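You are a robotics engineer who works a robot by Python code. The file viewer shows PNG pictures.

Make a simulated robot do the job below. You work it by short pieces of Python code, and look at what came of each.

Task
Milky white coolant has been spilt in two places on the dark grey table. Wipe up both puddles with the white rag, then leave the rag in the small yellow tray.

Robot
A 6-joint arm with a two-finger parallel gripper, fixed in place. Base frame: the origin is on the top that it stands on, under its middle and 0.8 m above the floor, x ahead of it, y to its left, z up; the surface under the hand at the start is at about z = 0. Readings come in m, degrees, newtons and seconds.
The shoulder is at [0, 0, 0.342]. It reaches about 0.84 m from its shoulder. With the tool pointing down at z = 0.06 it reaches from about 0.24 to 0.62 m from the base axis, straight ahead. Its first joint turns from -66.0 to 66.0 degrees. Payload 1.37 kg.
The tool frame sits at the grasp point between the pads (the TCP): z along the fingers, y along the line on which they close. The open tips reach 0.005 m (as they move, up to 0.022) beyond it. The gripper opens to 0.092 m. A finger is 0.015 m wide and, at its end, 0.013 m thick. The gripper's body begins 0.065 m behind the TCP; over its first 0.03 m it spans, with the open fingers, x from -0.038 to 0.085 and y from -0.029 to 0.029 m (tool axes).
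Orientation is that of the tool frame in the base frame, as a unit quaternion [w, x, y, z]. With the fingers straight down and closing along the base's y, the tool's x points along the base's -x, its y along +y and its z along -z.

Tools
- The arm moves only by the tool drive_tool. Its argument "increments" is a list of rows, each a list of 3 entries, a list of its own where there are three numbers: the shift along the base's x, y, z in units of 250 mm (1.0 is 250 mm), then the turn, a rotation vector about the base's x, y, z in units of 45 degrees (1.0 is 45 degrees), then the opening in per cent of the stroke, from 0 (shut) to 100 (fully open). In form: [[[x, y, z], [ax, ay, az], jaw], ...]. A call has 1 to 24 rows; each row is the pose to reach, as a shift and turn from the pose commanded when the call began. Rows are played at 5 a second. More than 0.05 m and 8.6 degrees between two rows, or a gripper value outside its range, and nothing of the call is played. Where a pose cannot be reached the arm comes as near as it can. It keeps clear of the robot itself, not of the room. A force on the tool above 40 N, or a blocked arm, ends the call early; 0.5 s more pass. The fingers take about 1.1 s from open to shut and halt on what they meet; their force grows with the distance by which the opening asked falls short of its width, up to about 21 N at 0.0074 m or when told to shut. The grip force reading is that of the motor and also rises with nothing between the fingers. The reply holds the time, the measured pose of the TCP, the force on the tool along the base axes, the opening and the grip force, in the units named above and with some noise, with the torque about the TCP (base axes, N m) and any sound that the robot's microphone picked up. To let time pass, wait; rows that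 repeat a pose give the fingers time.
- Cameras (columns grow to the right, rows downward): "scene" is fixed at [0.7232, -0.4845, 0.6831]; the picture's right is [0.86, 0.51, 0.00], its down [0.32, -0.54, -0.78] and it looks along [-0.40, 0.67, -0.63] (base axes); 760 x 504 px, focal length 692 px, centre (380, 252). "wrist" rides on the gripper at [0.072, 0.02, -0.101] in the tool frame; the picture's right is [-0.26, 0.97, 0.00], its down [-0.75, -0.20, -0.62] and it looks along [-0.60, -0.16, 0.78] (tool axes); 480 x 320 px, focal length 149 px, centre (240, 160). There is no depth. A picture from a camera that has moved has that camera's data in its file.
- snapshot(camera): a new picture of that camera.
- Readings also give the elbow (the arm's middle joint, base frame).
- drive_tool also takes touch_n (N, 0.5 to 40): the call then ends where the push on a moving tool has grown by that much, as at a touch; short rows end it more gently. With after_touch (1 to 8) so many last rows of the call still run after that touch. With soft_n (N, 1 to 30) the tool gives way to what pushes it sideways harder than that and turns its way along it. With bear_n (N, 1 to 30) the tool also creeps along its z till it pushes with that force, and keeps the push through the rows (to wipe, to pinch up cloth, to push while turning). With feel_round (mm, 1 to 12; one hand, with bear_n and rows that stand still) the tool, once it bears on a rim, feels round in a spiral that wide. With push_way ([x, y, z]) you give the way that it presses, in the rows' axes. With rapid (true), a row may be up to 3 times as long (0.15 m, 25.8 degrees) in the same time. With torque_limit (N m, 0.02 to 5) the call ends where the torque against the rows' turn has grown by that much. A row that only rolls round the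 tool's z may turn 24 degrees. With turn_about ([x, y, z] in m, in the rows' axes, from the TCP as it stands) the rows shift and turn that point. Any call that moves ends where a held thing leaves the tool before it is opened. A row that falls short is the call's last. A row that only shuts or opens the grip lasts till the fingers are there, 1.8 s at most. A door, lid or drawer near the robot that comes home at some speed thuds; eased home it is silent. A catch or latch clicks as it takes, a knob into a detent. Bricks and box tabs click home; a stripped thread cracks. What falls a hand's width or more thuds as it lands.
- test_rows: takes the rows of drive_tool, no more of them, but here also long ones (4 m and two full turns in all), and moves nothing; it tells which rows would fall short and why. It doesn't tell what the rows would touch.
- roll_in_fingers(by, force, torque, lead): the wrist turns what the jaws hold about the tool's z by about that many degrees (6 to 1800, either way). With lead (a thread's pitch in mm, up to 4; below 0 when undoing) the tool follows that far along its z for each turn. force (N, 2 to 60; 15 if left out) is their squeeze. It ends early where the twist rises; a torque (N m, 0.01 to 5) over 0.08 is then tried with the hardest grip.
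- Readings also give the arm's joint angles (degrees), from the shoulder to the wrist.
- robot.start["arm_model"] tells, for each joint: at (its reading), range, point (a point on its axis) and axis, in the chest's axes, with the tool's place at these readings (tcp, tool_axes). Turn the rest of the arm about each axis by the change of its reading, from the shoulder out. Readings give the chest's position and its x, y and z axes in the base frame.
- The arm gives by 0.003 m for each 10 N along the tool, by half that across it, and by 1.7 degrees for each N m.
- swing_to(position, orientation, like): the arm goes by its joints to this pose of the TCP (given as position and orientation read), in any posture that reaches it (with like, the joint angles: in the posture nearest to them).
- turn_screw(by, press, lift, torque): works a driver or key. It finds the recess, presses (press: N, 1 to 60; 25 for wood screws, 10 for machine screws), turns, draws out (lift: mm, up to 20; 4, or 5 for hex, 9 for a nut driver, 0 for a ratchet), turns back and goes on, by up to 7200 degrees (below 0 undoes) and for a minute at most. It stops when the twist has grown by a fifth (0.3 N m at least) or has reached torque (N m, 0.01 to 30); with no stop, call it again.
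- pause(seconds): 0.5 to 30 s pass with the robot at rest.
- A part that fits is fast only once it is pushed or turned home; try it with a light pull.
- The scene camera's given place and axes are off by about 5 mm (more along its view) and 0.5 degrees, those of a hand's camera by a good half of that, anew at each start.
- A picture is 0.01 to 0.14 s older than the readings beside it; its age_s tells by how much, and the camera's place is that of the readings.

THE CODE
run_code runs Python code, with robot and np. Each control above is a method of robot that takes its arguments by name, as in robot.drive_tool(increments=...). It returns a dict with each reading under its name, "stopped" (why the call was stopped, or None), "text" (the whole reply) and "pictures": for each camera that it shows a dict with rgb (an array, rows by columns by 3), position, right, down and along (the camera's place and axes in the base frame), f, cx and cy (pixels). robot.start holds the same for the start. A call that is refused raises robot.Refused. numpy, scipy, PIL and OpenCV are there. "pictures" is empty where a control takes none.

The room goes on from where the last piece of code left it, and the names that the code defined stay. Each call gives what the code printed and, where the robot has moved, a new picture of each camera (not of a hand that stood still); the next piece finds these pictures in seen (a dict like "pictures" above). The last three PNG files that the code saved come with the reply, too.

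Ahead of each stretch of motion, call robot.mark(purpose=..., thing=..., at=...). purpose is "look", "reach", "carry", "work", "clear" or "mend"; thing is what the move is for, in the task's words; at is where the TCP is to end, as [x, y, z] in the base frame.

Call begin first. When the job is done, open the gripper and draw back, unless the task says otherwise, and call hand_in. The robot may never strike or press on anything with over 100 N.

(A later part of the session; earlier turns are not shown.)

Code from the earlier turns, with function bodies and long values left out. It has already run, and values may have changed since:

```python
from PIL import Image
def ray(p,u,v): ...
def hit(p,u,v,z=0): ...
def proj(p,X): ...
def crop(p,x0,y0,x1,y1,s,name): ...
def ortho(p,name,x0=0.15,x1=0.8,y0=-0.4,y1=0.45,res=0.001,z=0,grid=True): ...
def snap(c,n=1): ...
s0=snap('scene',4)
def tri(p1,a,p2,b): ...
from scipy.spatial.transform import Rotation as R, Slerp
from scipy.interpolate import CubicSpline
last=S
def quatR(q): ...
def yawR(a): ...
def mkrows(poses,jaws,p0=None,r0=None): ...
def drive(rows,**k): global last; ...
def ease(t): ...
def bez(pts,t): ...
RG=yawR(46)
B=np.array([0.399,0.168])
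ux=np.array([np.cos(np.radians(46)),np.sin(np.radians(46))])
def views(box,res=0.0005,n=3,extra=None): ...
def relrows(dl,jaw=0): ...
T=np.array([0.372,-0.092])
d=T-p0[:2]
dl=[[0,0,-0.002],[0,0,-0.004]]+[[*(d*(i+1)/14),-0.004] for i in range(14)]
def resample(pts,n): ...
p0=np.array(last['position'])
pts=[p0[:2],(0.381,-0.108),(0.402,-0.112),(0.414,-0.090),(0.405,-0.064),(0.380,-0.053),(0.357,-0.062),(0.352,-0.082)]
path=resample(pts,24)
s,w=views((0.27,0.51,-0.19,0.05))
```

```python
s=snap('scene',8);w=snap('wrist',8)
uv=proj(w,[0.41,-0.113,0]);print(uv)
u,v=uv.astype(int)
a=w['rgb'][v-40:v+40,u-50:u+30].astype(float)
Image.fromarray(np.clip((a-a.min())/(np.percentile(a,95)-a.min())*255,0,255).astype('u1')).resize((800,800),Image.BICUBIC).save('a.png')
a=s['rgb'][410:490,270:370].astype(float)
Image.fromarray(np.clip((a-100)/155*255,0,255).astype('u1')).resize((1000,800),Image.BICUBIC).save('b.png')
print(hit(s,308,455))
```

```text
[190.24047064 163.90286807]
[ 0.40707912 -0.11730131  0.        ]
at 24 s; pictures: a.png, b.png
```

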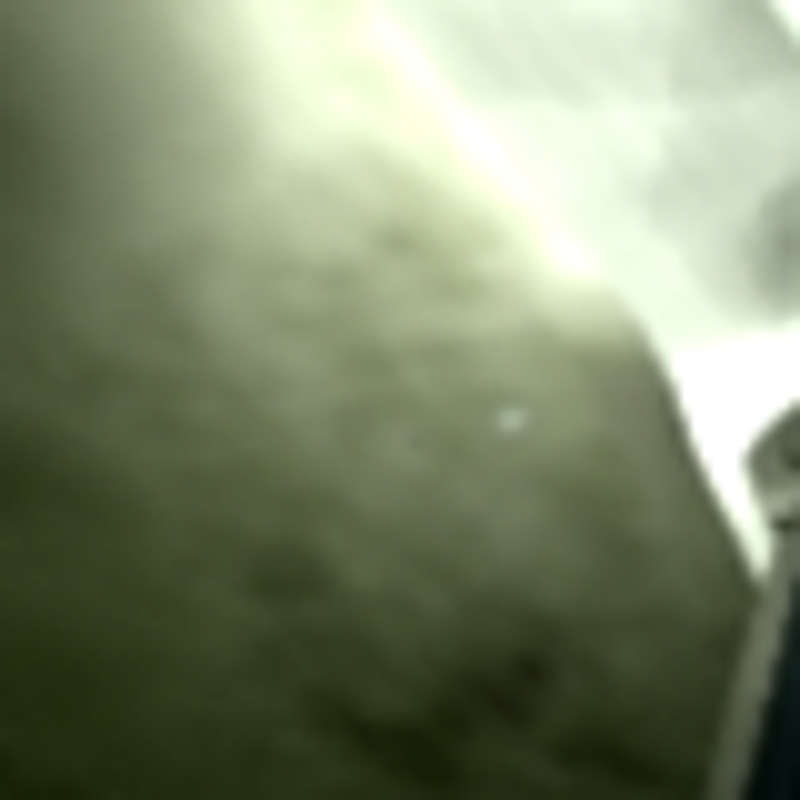

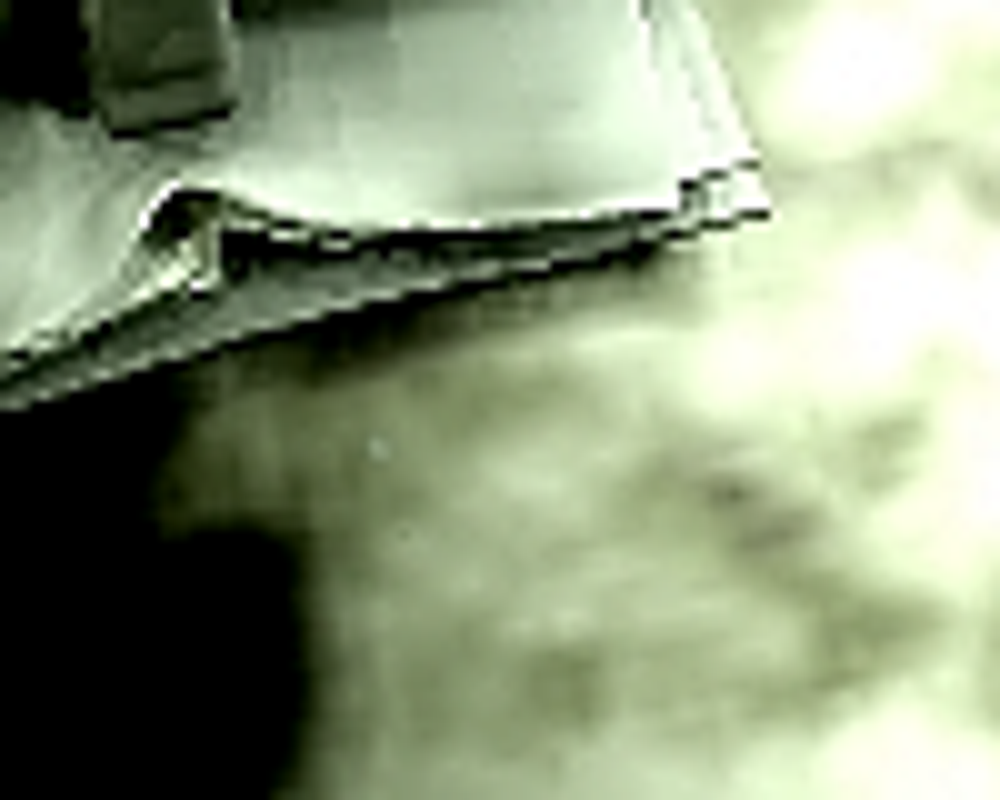

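```python
p0=np.array(last['position'])
pts=[p0[:2],(0.362,-0.105),(0.385,-0.119),(0.410,-0.119),(0.425,-0.100),(0.424,-0.070),(0.415,-0.045)]
path=resample(pts,18)
robot.mark(purpose='work',thing='wipe the last drop of the first puddle',at=[*path[-1],0.026])
drive(relrows([[*(q-p0[:2]),0] for q in path]),bear_n=5);
s,w=views((0.27,0.51,-0.19,0.05),n=5)
crop(s,230,370,400,500,6,'a.png')
```

```text
length 0.16
time_s: 27.8
position: [0.4156, -0.0466, 0.0259]
orientation: [0.0, -0.391, 0.921, -0.001]
contact_force: [0.4, -1.9, 5.4]
torque: [-0.05, -0.02, 0.02]
opening: 0.0057
grasp_force: 20.9
joint angles: [6.3, 61.1, 0.0, 106.6, -0.5, 12.2, -51.9]
elbow: [0.3284, -0.0365, 0.4869]
joints allow a turn about the tool's z of: [220.0, -120.0]
chest position: [-0.0011, 0.0005, 0.3432]
chest axes: [[1.0, 0.0, 0.0001], [0.0, 1.0, 0.0], [-0.0001, 0.0, 1.0]]
at 28 s; pictures: scene, wrist, o.png, a.png
```

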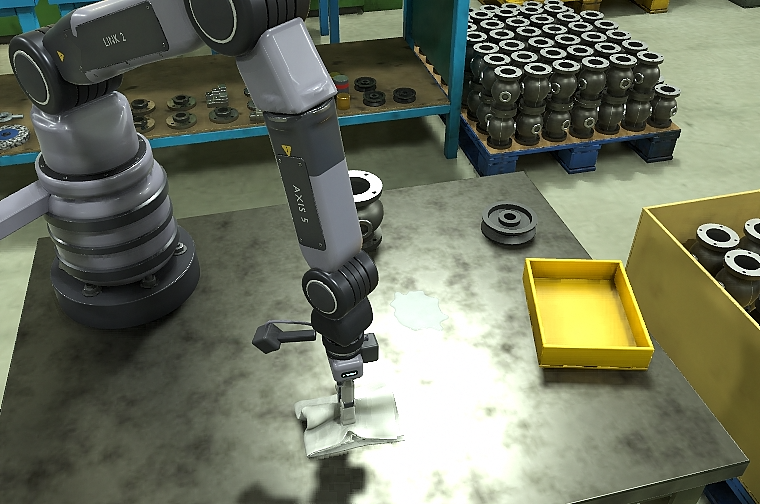

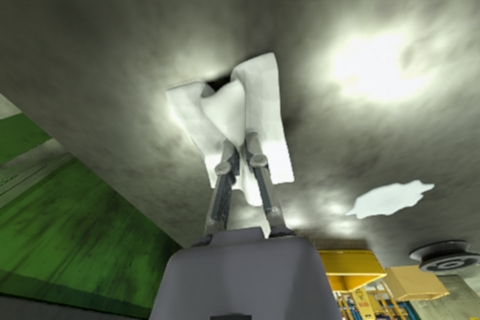

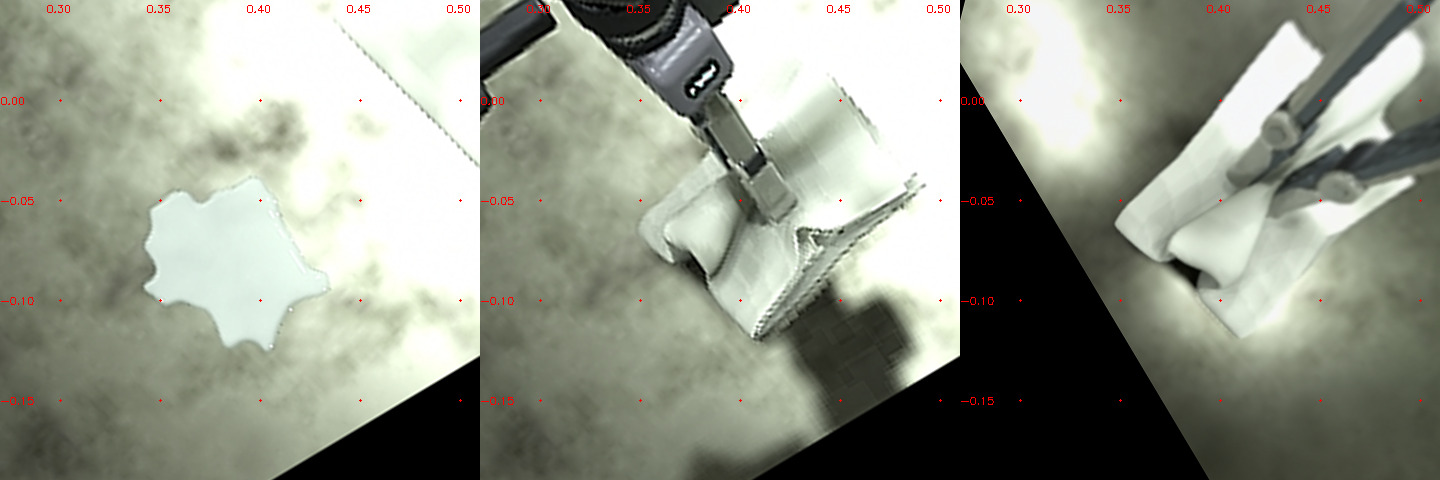

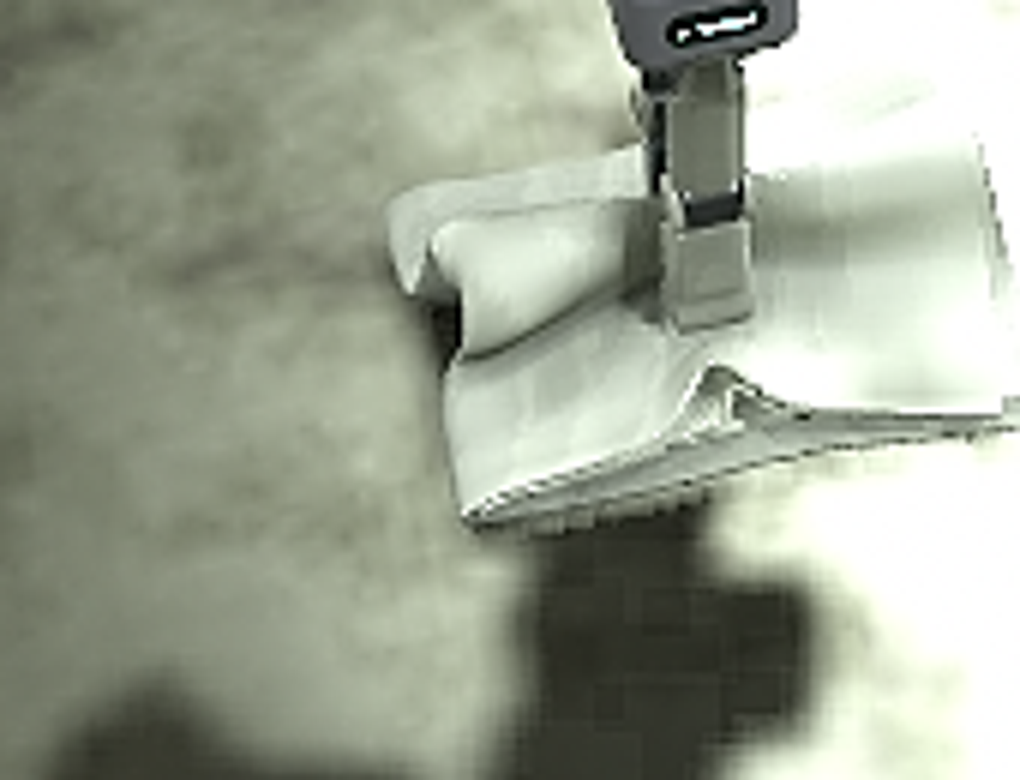

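```python
p0=np.array(last['position'])
T=B-0.010*ux
n=12
ts=[ease((i+1)/n) for i in range(n)]
poses=[(bez([p0,p0+[0,0,0.06],[T[0],T[1],0.10],[T[0],T[1],0.085],[T[0],T[1],0.030]],t),RG) for t in ts]
rows=mkrows(poses,[0]*n)
print(np.linalg.norm(np.diff([r[0] for r in rows],axis=0),axis=1).max()*0.25)
robot.mark(purpose='carry',thing='white rag to the second puddle',at=[T[0],T[1],0.028])
drive(rows);
s,w=views((0.28,0.52,0.05,0.29),n=3)
s1=s
crop(s,250,370,420,490,6,'a.png')
```

```text
0.04401244221305958
time_s: 30.6
position: [0.3927, 0.1627, 0.0312]
orientation: [0.001, -0.391, 0.921, 0.0]
contact_force: [1.0, -0.1, 8.5]
torque: [0.0, -0.06, 0.03]
opening: 0.0057
grasp_force: 21.0
joint angles: [-22.4, 60.6, 0.0, 105.6, 0.0, 13.7, -23.6]
elbow: [0.3018, 0.1285, 0.4884]
joints allow a turn about the tool's z of: [200.0, -150.0]
chest position: [-0.0011, 0.0005, 0.3432]
chest axes: [[1.0, 0.0, 0.0001], [0.0, 1.0, 0.0], [-0.0001, 0.0, 1.0]]
at 31 s; pictures: scene, wrist, o.png, a.png
```

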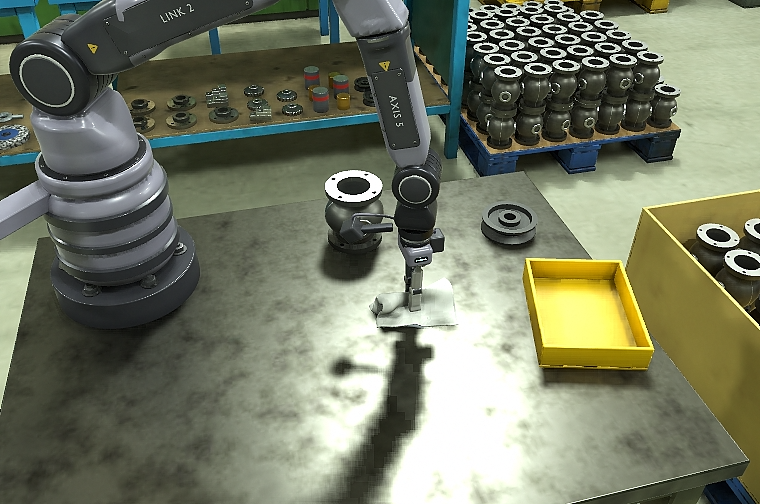

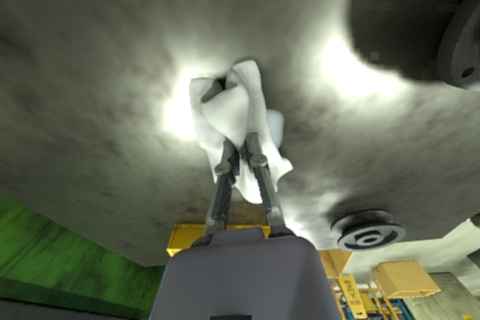

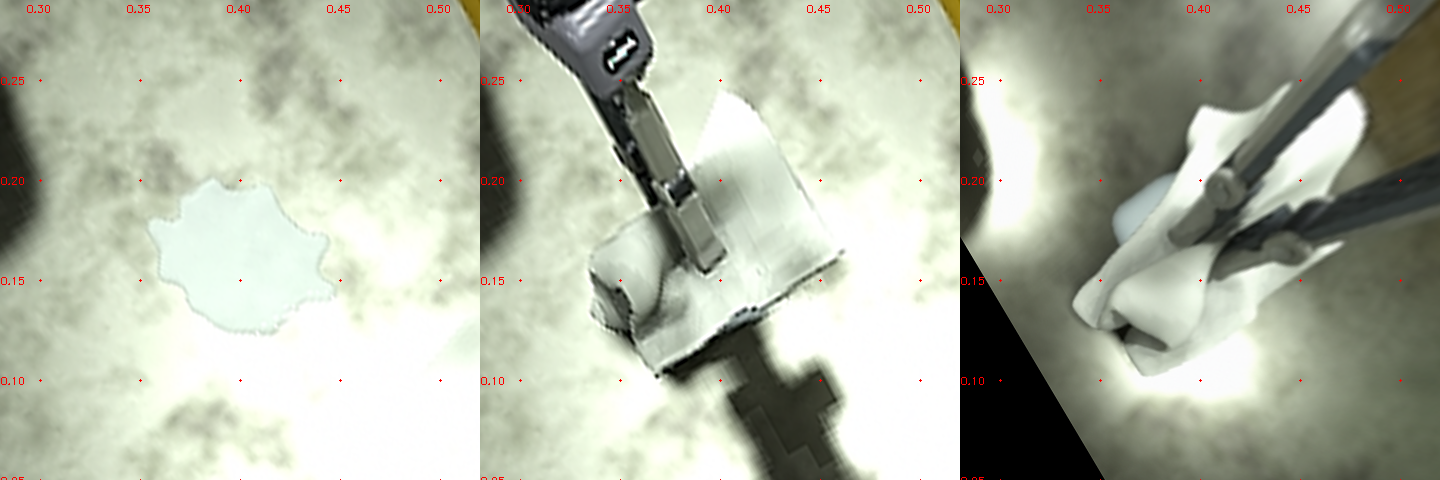

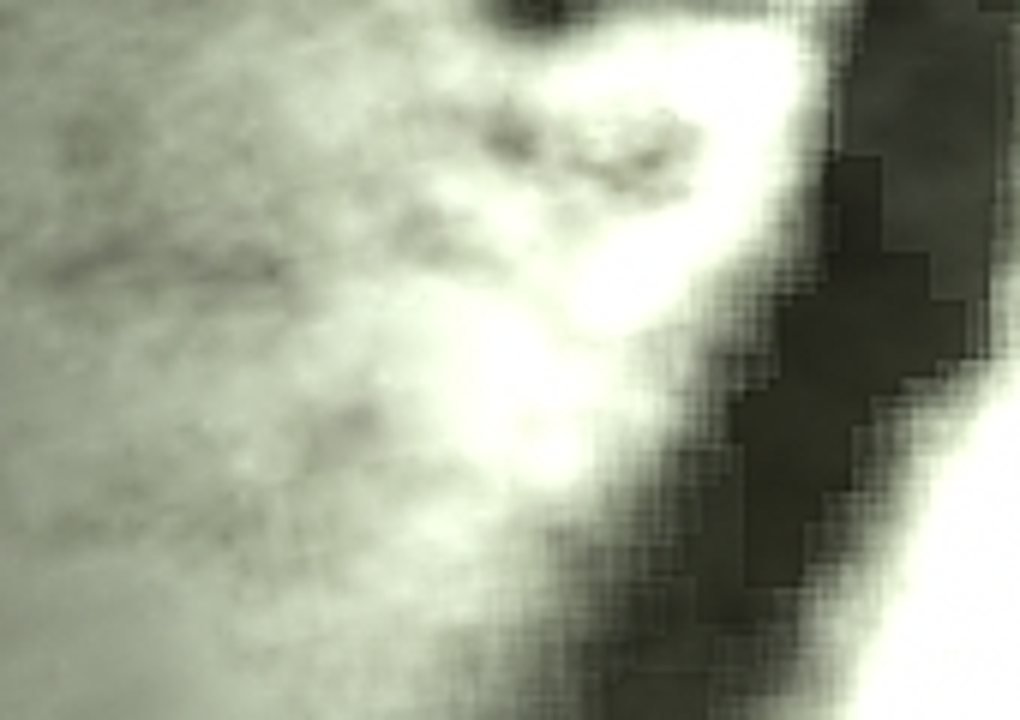

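```python
p0=np.array(last['position'])
pts=[p0[:2],(0.376,0.173),(0.373,0.190),(0.395,0.199),(0.420,0.188),(0.430,0.163),(0.418,0.143)]
path=resample(pts,24)
robot.mark(purpose='work',thing='wipe the second puddle with the rag',at=[*path[-1],0.03])
drive(relrows([[*(q-p0[:2]),0] for q in path]),bear_n=5);
s,w=views((0.28,0.52,0.05,0.29),n=4)
crop(w,150,30,350,230,5,'a.png')
```

```text
length 0.144
time_s: 35.8
position: [0.4179, 0.1429, 0.025]
orientation: [0.002, -0.392, 0.92, 0.0]
contact_force: [1.9, 0.2, 4.2]
torque: [0.06, -0.05, 0.02]
opening: 0.0057
grasp_force: 21.4
joint angles: [-18.8, 62.3, 0.0, 101.1, 0.2, 16.4, -27.5]
elbow: [0.3135, 0.1058, 0.4827]
joints allow a turn about the tool's z of: [200.0, -140.0]
chest position: [-0.0011, 0.0005, 0.3432]
chest axes: [[1.0, 0.0, 0.0001], [0.0, 1.0, 0.0], [-0.0001, 0.0, 1.0]]
at 36 s; pictures: scene, wrist, o.png, a.png
```

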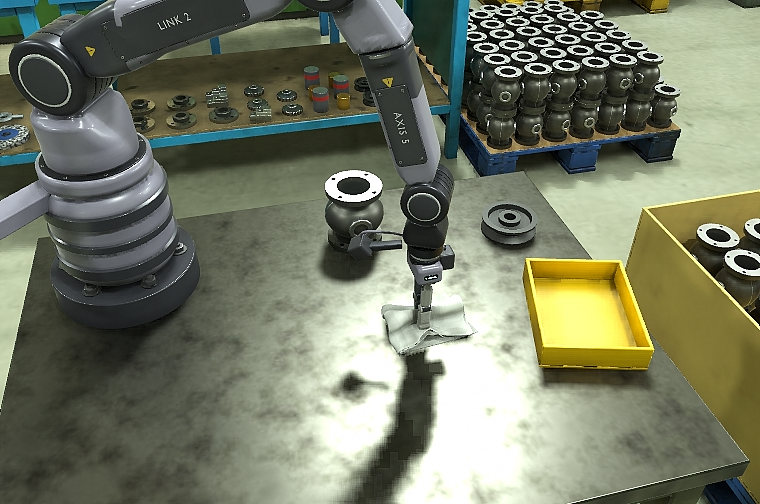

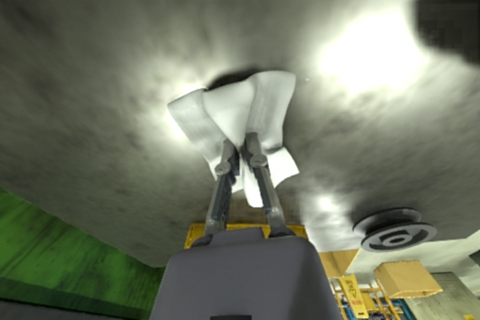

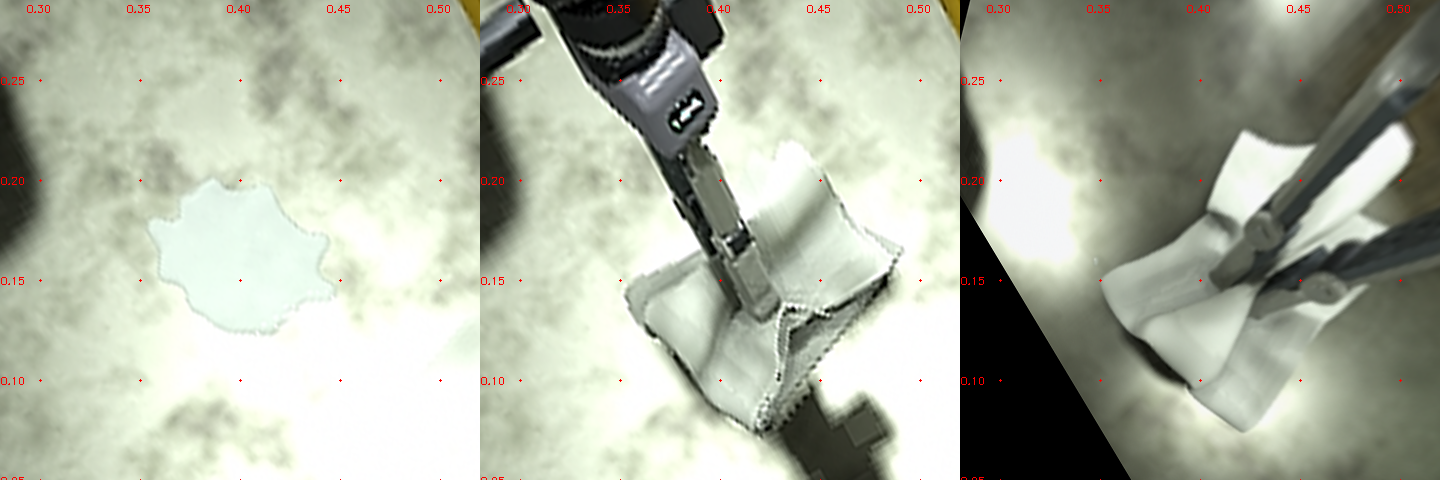

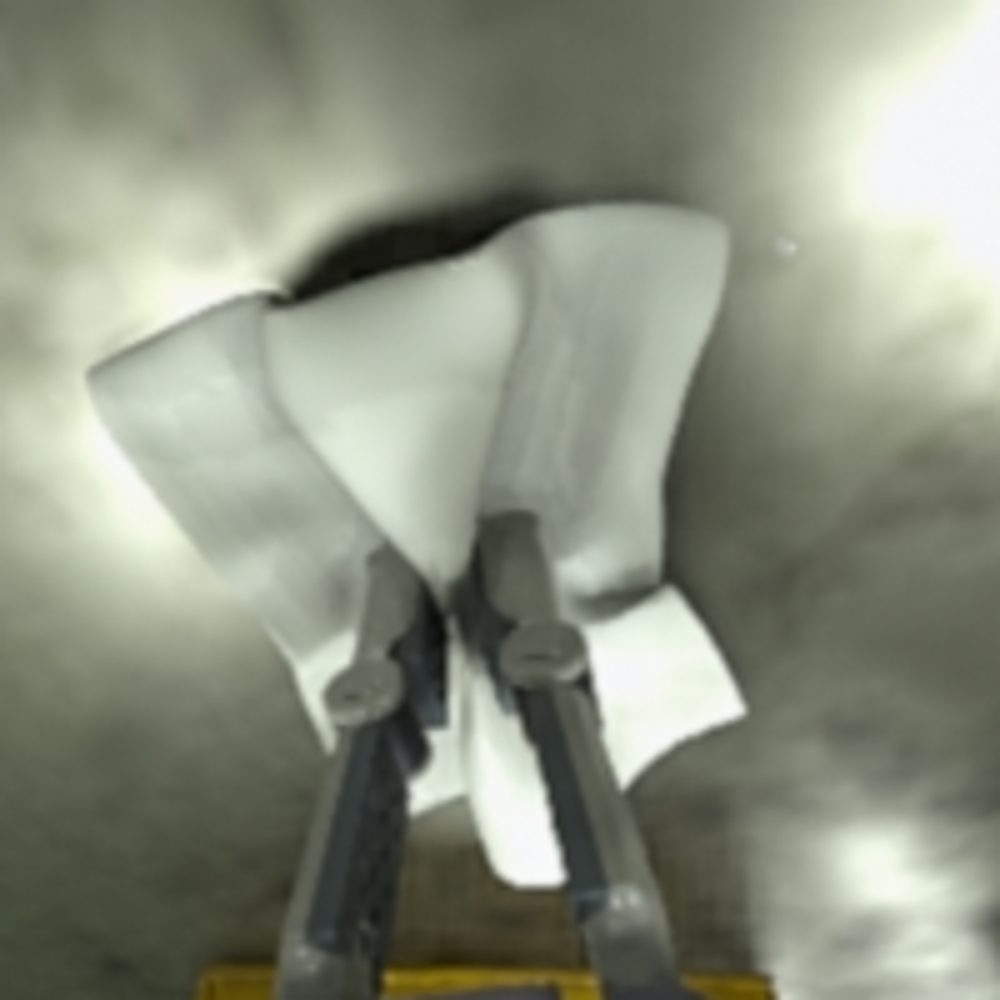

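```python
p0=np.array(last['position'])
pts=[p0[:2],(0.395,0.133),(0.368,0.139),(0.352,0.160),(0.360,0.183),(0.390,0.196),(0.425,0.198)]
path=resample(pts,22)
robot.mark(purpose='work',thing='wipe the second puddle with the rag',at=[*path[-1],0.026])
drive(relrows([[*(q-p0[:2]),0] for q in path]),bear_n=5);
s,w=views((0.28,0.52,0.05,0.29),n=5)
crop(w,120,0,380,230,4,'a.png')
```

```text
length 0.174
time_s: 40.7
position: [0.4252, 0.1974, 0.0264]
orientation: [-0.002, -0.39, 0.921, 0.001]
contact_force: [-2.1, -0.8, 5.4]
torque: [-0.02, 0.04, 0.04]
opening: 0.0057
grasp_force: 20.8
joint angles: [-24.9, 64.2, 0.0, 94.3, 0.2, 21.7, -21.3]
elbow: [0.3049, 0.142, 0.4696]
joints allow a turn about the tool's z of: [190.0, -150.0]
chest position: [-0.0011, 0.0005, 0.3432]
chest axes: [[1.0, 0.0, 0.0001], [0.0, 1.0, 0.0], [-0.0001, 0.0, 1.0]]
at 41 s; pictures: scene, wrist, o.png, a.png
```

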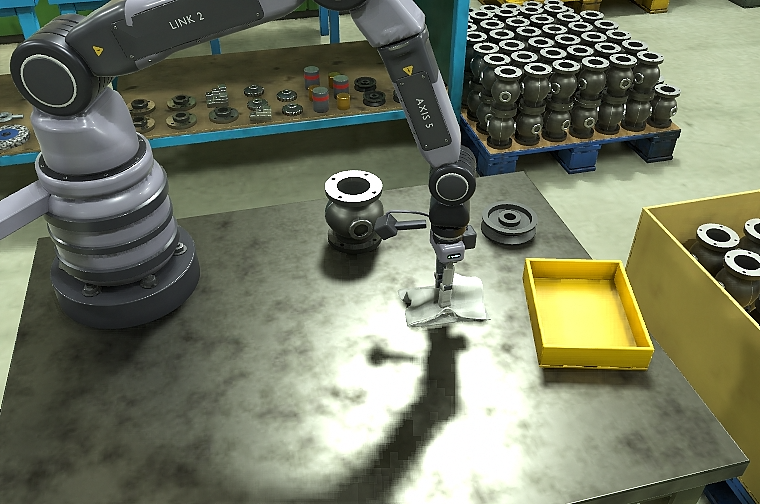

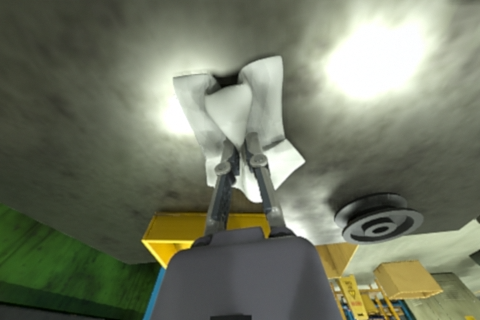

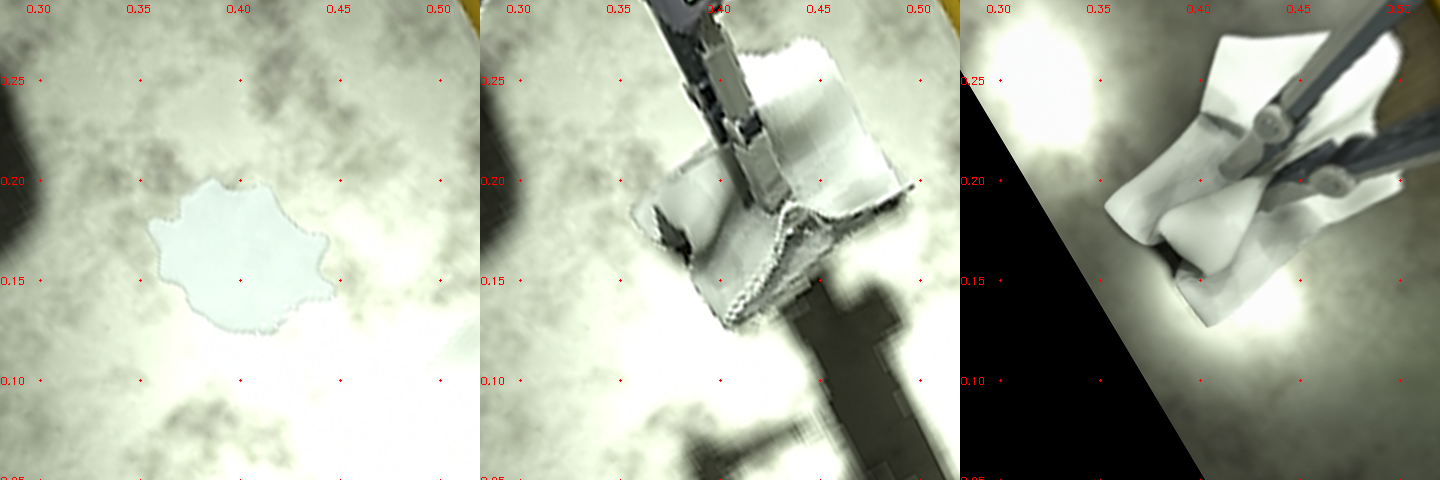

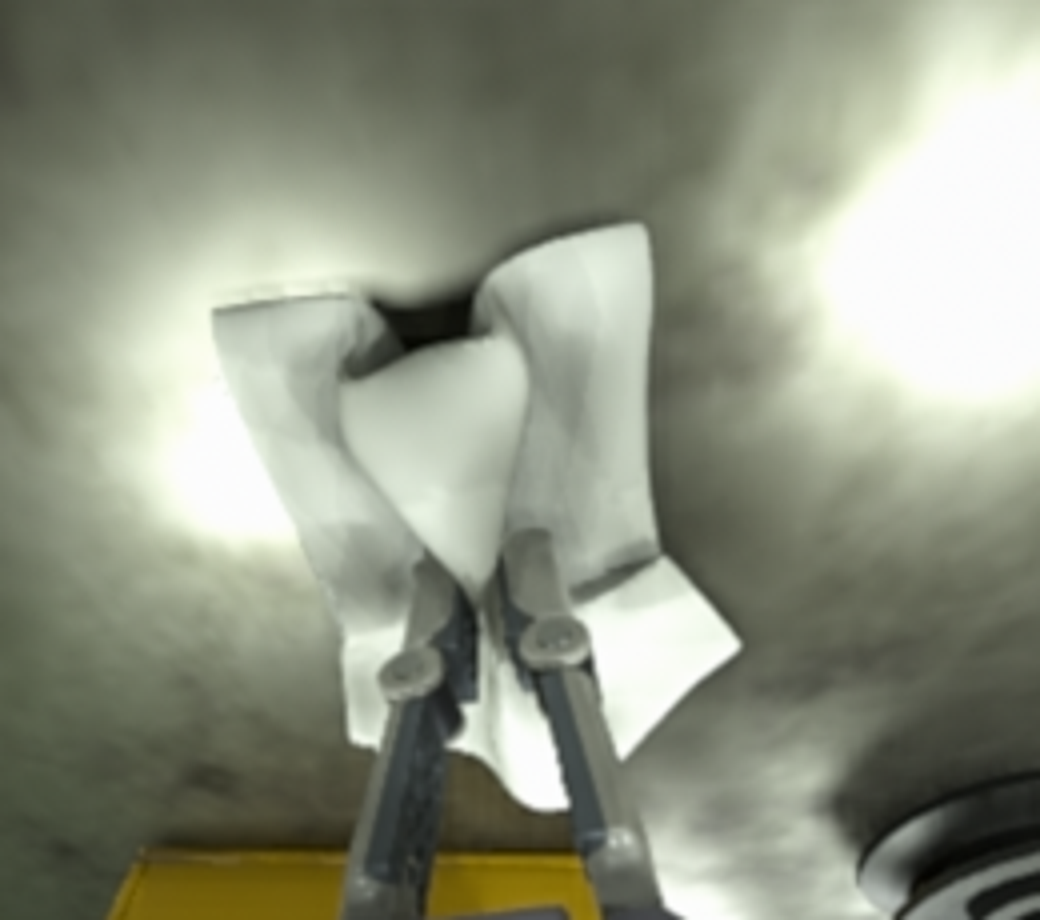

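```python
p0=np.array(last['position'])
M=np.array([0.465,0.212,0.135]);RM=yawR(72)
C=np.array([0.607,0.259])
rad=np.array([np.cos(np.radians(26)),np.sin(np.radians(26)),0]);tang=np.array([-rad[1],rad[0],0])
RT=R.from_rotvec(-tang*17,degrees=True)*yawR(118.6)
print(RT.as_matrix().round(2))
n=7
ts=[ease((i+1)/n) for i in range(n)]
sl=Slerp([0,1],R.concatenate([quatR(last['orientation']),RM]))
poses=[(bez([p0,p0+[0,0,0.08],M],t),sl(t**1.5)) for t in ts]
rows=mkrows(poses,[0]*n)
full=mkrows(poses+[([C[0]-0.005,C[1],0.135],RT),([C[0]+0.004,C[1],0.04],RT)],[0]*(n+2))
print(robot.test_rows(increments=full)['text'])
robot.mark(purpose='carry',thing='white rag to the yellow tray',at=[C[0],C[1],0.04])
drive(rows);
s,w=views((0.28,0.52,0.05,0.29),n=6)
crop(w,80,0,400,230,4,'a.png')
```

```text
[[ 0.48 -0.84  0.26]
 [-0.88 -0.46  0.13]
 [ 0.01 -0.29 -0.96]]
every row is in reach
time_s: 42.5
position: [0.4643, 0.2105, 0.1339]
orientation: [0.003, -0.588, 0.809, 0.0]
contact_force: [0.6, -0.1, -1.0]
torque: [0.01, 0.03, -0.01]
opening: 0.0051
grasp_force: 20.9
joint angles: [-24.4, 54.1, 0.0, 87.0, 0.2, 38.5, -47.9]
elbow: [0.2819, 0.1267, 0.525]
joints allow a turn about the tool's z of: [220.0, -120.0]
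chest position: [-0.0011, 0.0005, 0.3432]
chest axes: [[1.0, 0.0, 0.0], [0.0, 1.0, 0.0], [0.0, 0.0, 1.0]]
at 43 s; pictures: scene, wrist, o.png, a.png
```

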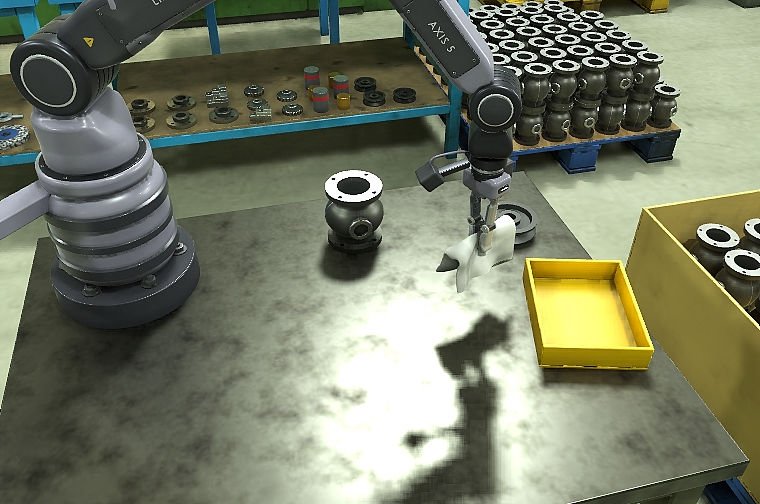

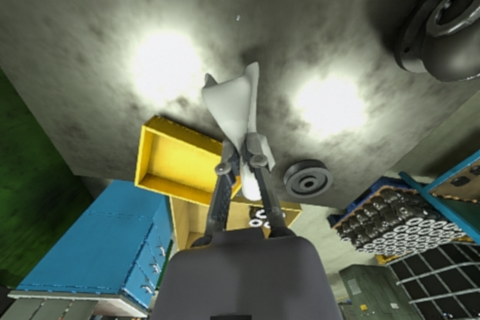

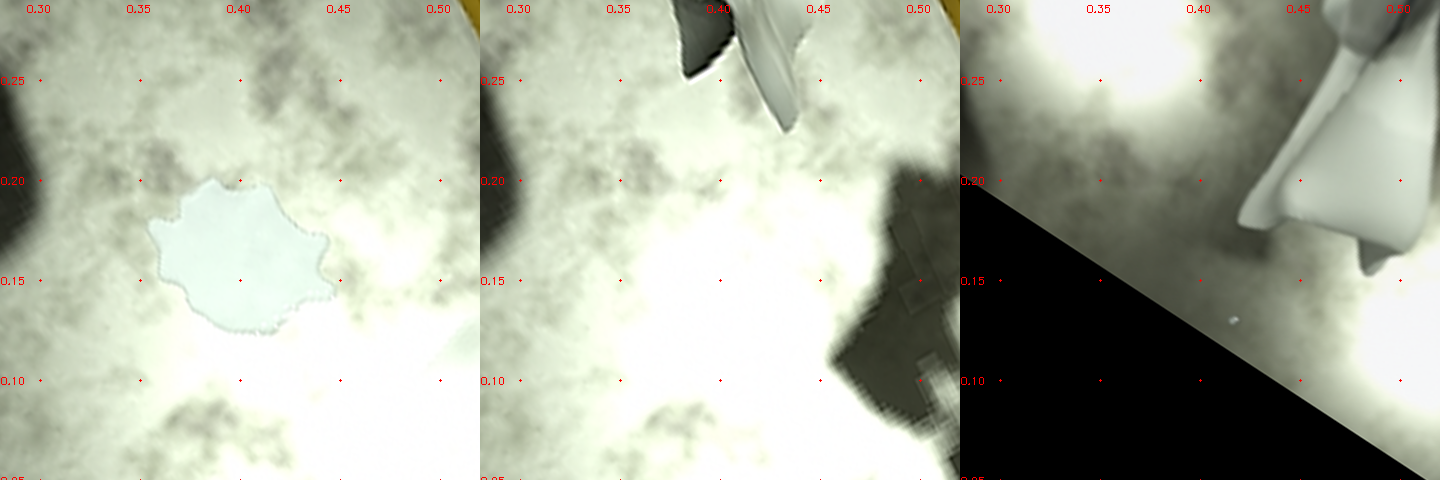

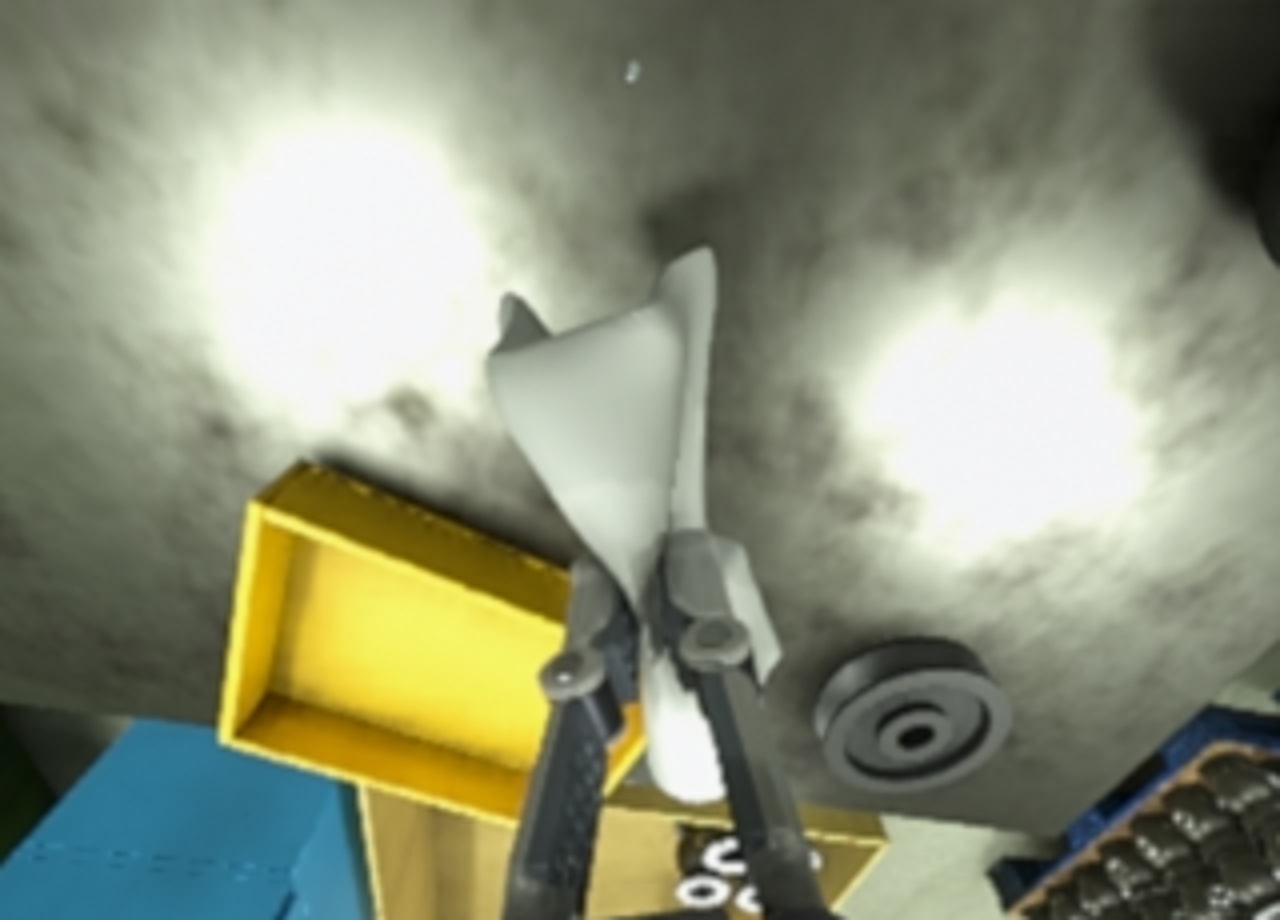

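```python
p0=np.array(last['position'])
D=np.array([0.417,0.130]);u=np.array([np.cos(np.radians(72)),np.sin(np.radians(72))]);v=np.array([u[1],-u[0]])
T=D-0.015*u-0.018*v
n=9
ts=[ease((i+1)/n) for i in range(n)]
poses=[(bez([p0,[T[0],T[1],0.12],[T[0],T[1],0.033]],t),RM) for t in ts]
E=T+0.055*v
robot.mark(purpose='work',thing='wipe the last drop of the second puddle',at=[E[0],E[1],0.028])
drive(mkrows(poses,[0]*n));
drive(relrows([[*(0.055*v*(i+1)/11),-0.002] for i in range(11)]),bear_n=4);
s,w=views((0.30,0.54,0.0,0.24),n=4)
crop(w,120,0,380,230,4,'a.png')
```

```text
time_s: 45.5
position: [0.3954, 0.12, 0.0305]
orientation: [0.0, -0.587, 0.81, 0.001]
contact_force: [-0.9, 0.0, 2.6]
torque: [0.01, 0.01, -0.05]
opening: 0.0051
grasp_force: 20.6
joint angles: [-16.9, 59.9, 0.0, 108.1, 0.3, 12.0, -55.3]
elbow: [0.3122, 0.0947, 0.4985]
joints allow a turn about the tool's z of: [230.0, -120.0]
chest position: [-0.0011, 0.0005, 0.3432]
chest axes: [[1.0, 0.0, 0.0], [0.0, 1.0, 0.0], [0.0, 0.0, 1.0]]
time_s: 48.1
position: [0.4454, 0.103, 0.0293]
orientation: [-0.002, -0.587, 0.809, 0.003]
contact_force: [-1.3, 0.6, 2.9]
torque: [-0.01, 0.05, -0.07]
opening: 0.0051
grasp_force: 21.3
joint angles: [-13.1, 63.0, 0.0, 96.8, 0.2, 20.5, -59.1]
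elbow: [0.3261, 0.0738, 0.4781]
joints allow a turn about the tool's z of: [230.0, -110.0]
chest position: [-0.0011, 0.0005, 0.3432]
chest axes: [[1.0, 0.0, 0.0], [0.0, 1.0, 0.0], [0.0, 0.0, 1.0]]
at 48 s; pictures: scene, wrist, o.png, a.png
```

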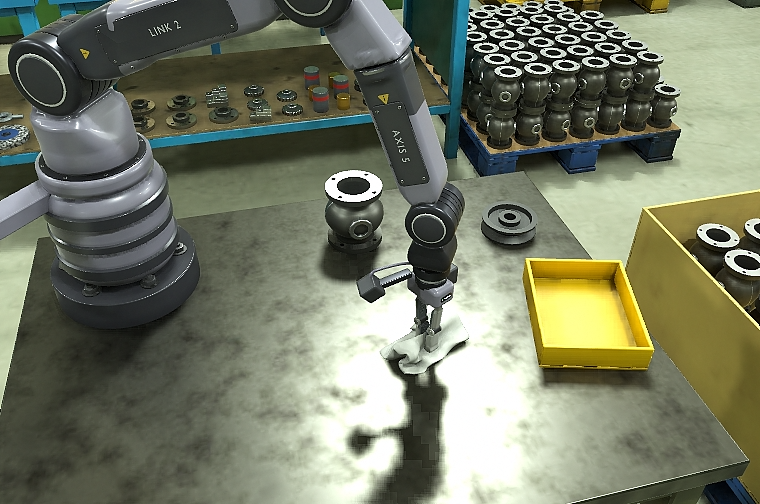

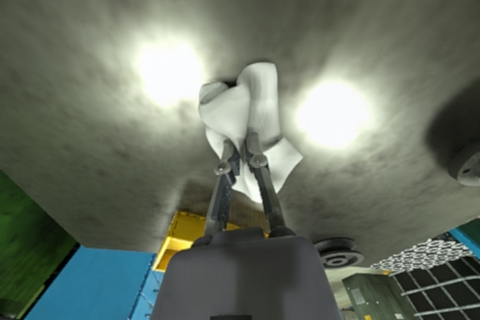

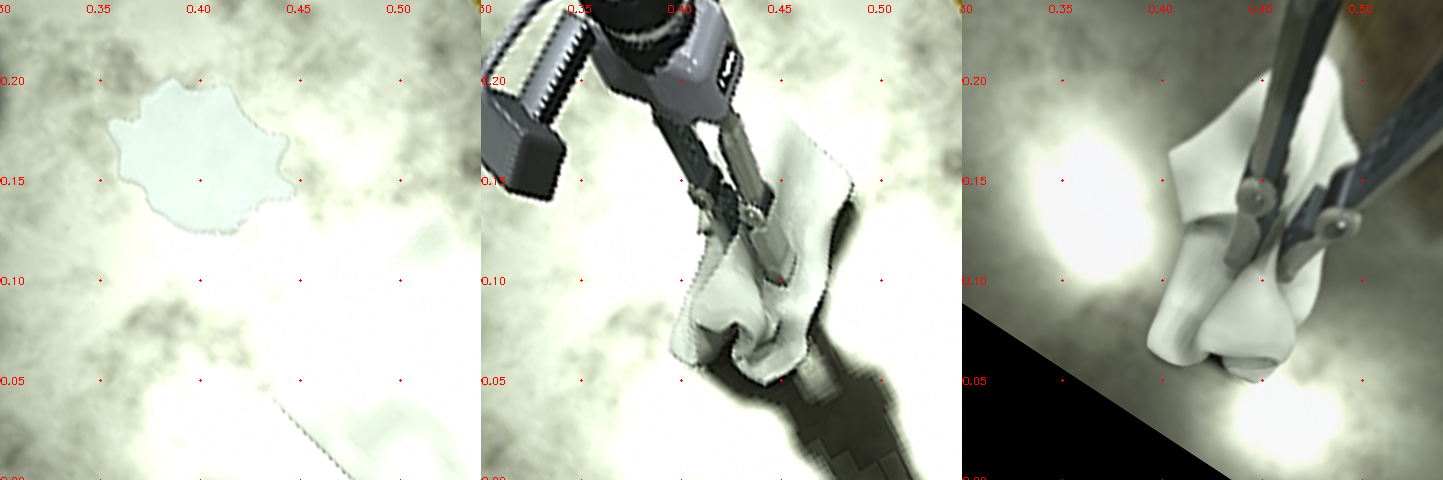

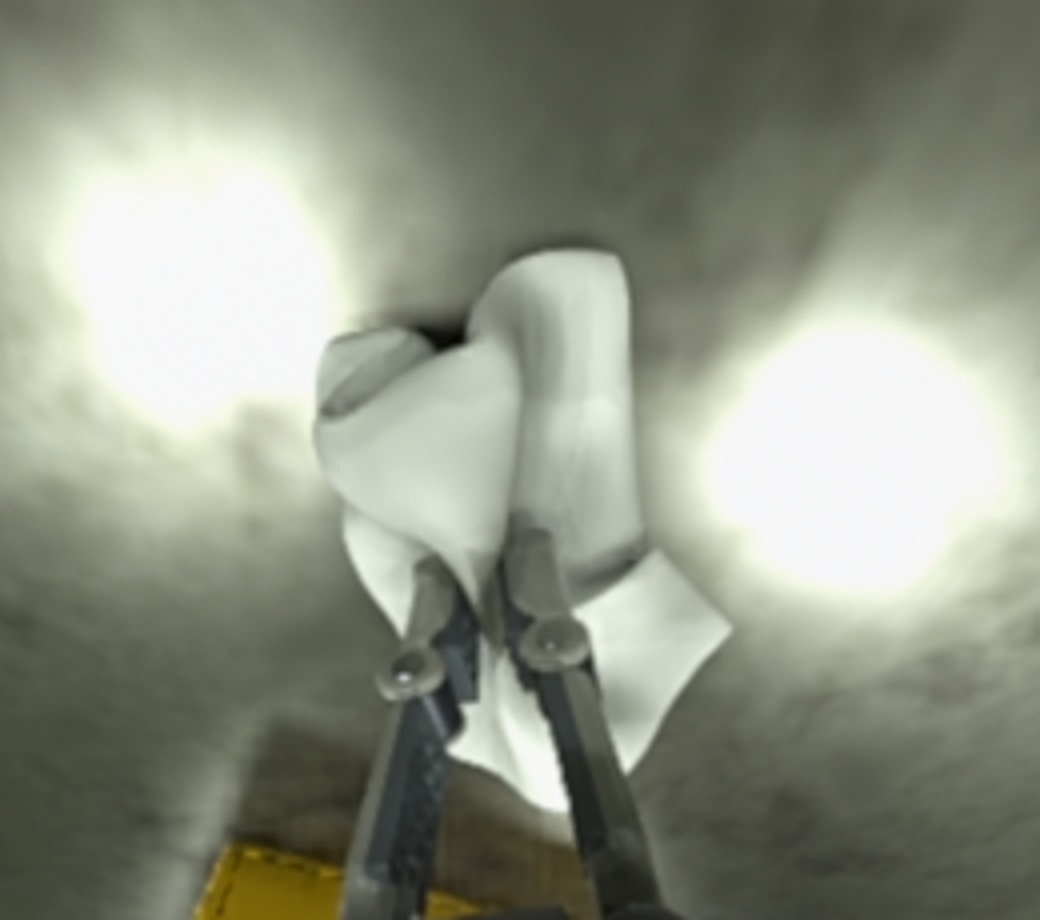

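```python
p0=np.array(last['position'])
M=np.array([0.505,0.160,0.14]);RM=yawR(88)
n=7
ts=[ease((i+1)/n) for i in range(n)]
sl=Slerp([0,1],R.concatenate([quatR(last['orientation']),RM]))
poses=[(bez([p0,p0+[0.005,0.005,0.09],M],t),sl(t**1.5)) for t in ts]
robot.mark(purpose='carry',thing='white rag to the yellow tray',at=[C[0],C[1],0.04])
drive(mkrows(poses,[0]*n));
s,w=views((0.30,0.54,0.0,0.24),n=6)
crop(w,120,0,440,230,4,'a.png')
```

```text
time_s: 50.0
position: [0.507, 0.1582, 0.1403]
orientation: [0.001, -0.694, 0.72, 0.0]
contact_force: [-0.1, -0.8, -0.8]
torque: [0.0, 0.03, -0.04]
opening: 0.0051
grasp_force: 20.3
joint angles: [-17.4, 56.1, 0.0, 80.3, 0.1, 43.5, -70.6]
elbow: [0.2982, 0.0922, 0.5165]
joints allow a turn about the tool's z of: [240.0, -100.0]
chest position: [-0.0011, 0.0005, 0.3432]
chest axes: [[1.0, 0.0, 0.0], [0.0, 1.0, 0.0], [0.0, 0.0, 1.0]]
at 51 s; pictures: scene, wrist, o.png, a.png
```

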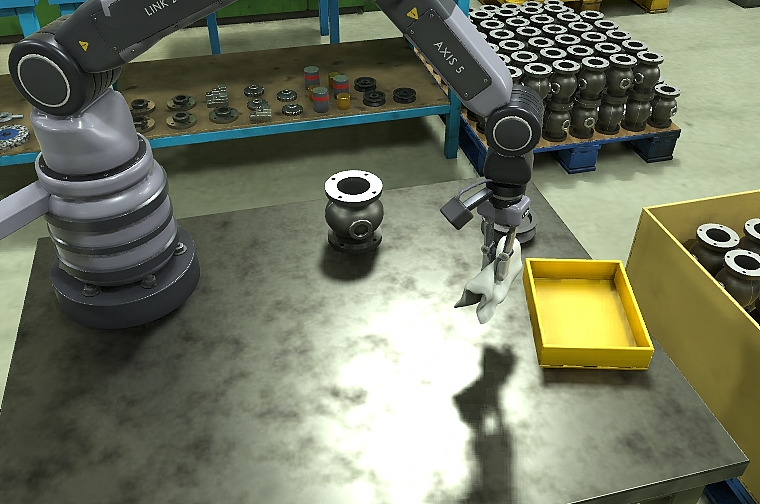

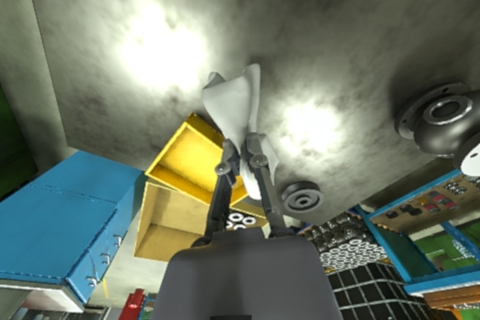

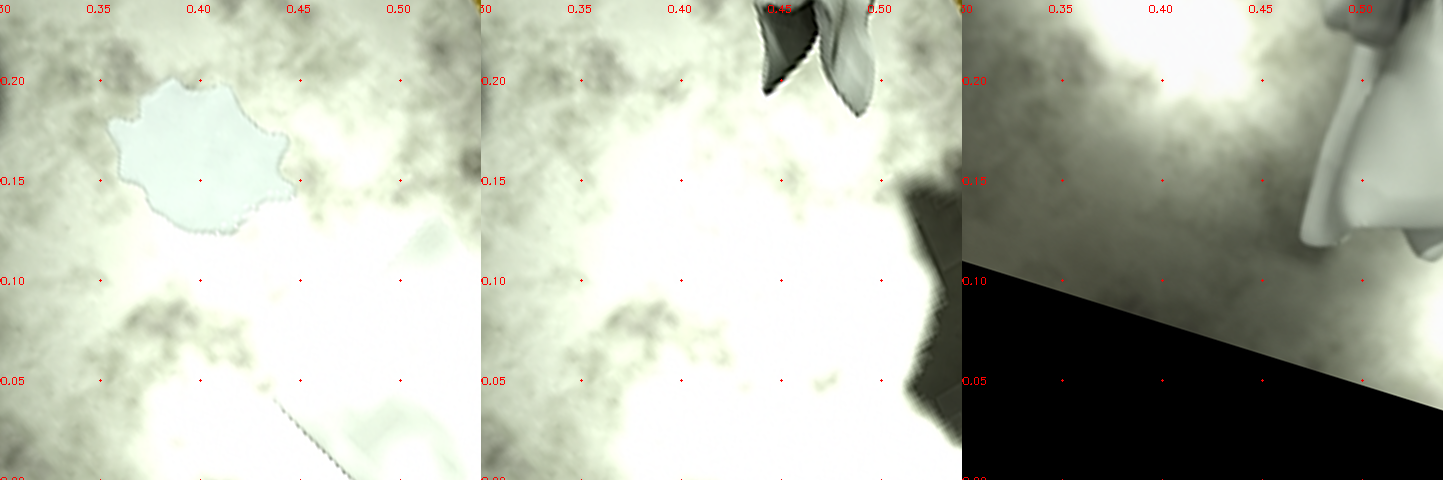

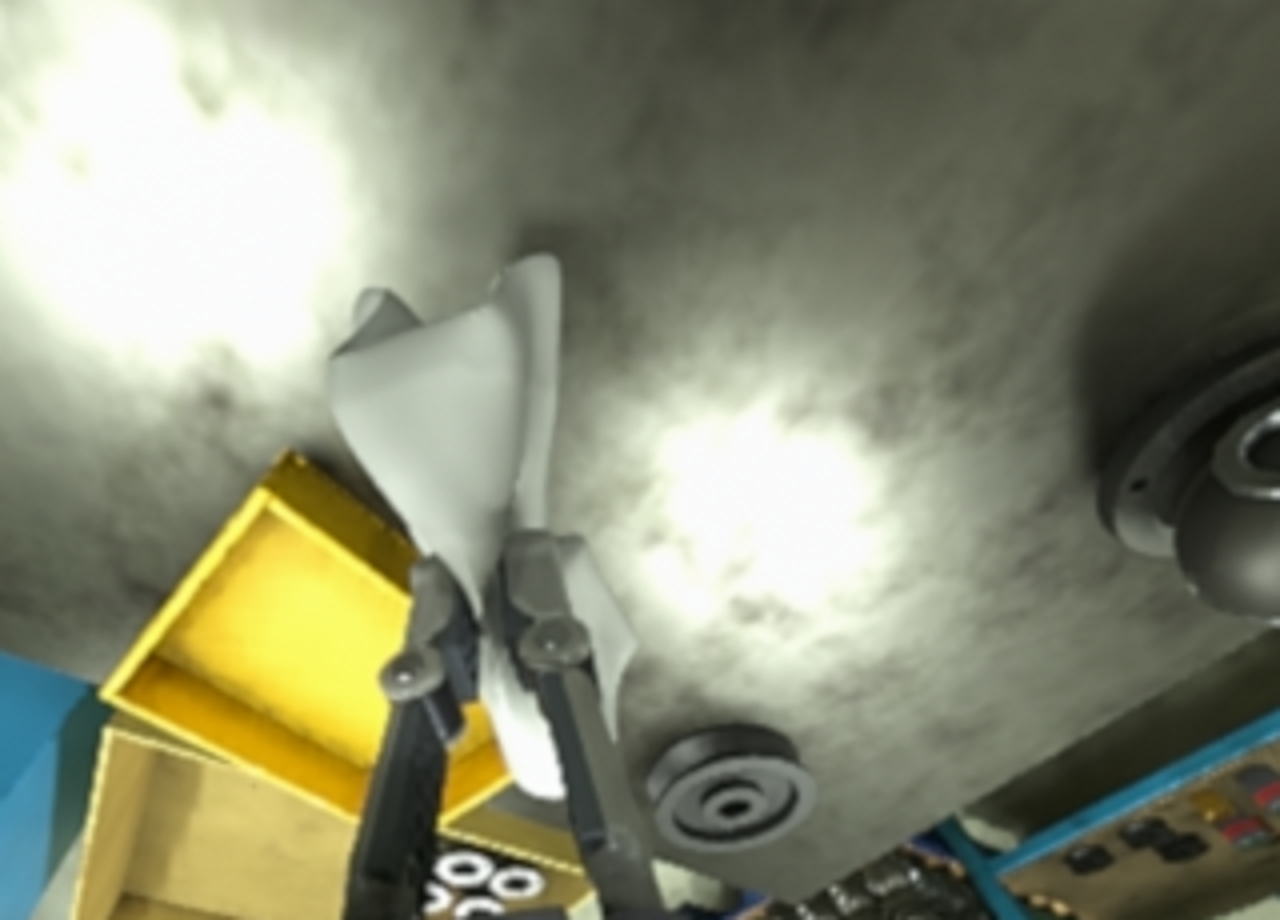

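```python
print(tri(s,(482,323),w,(213,72)),tri(s,(455,307),w,(256,64)))
# tray rim from both cameras
for a,b in [((543.3,346),(120+266/4,490/4)),((654,349.3),(120+103/4,694/4))]:
    print(tri(s,a,w,b))
p0=np.array(last['position'])
E=np.array([C[0]-0.004,C[1]-0.002,0.05])
n=12
ts=[ease((i+1)/n) for i in range(n)]
sl=Slerp([0,1],R.concatenate([quatR(last['orientation']),RT]))
poses=[(bez([p0,[0.58,0.235,0.145],[E[0]-0.003,E[1],0.15],[E[0]-0.002,E[1],0.12],E],t),sl(min(1,ease(min(1,(i+1)/8))))) for i,t in enumerate(ts)]
for p,r in poses: print(p.round(3))
rows=mkrows(poses,[0]*n)
print(np.linalg.norm(np.diff([r[1] for r in rows],axis=0),axis=1).max()*45)
print(robot.test_rows(increments=rows)['text'])
```

```text
(array([0.5172992 , 0.1035306 , 0.08157533]), np.float64(0.001825450605277067)) (array([0.47803261, 0.10842218, 0.08593149]), np.float64(0.0012635915428252597))
(array([0.58747692, 0.15379245, 0.03473747]), np.float64(0.0032713694488566225))
(array([0.71044069, 0.21955036, 0.03731855]), np.float64(0.0050224314698011545))
[0.513 0.164 0.141]
[0.527 0.179 0.142]
[0.545 0.199 0.143]
[0.564 0.218 0.143]
[0.579 0.234 0.141]
[0.59  0.245 0.134]
[0.596 0.252 0.123]
[0.6   0.255 0.107]
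[0.602 0.257 0.088]
[0.602 0.257 0.069]
[0.603 0.257 0.055]
[0.603 0.257 0.05 ]
6.417029658023555
every row is in reach
at 51 s; pictures: scene, wrist
```

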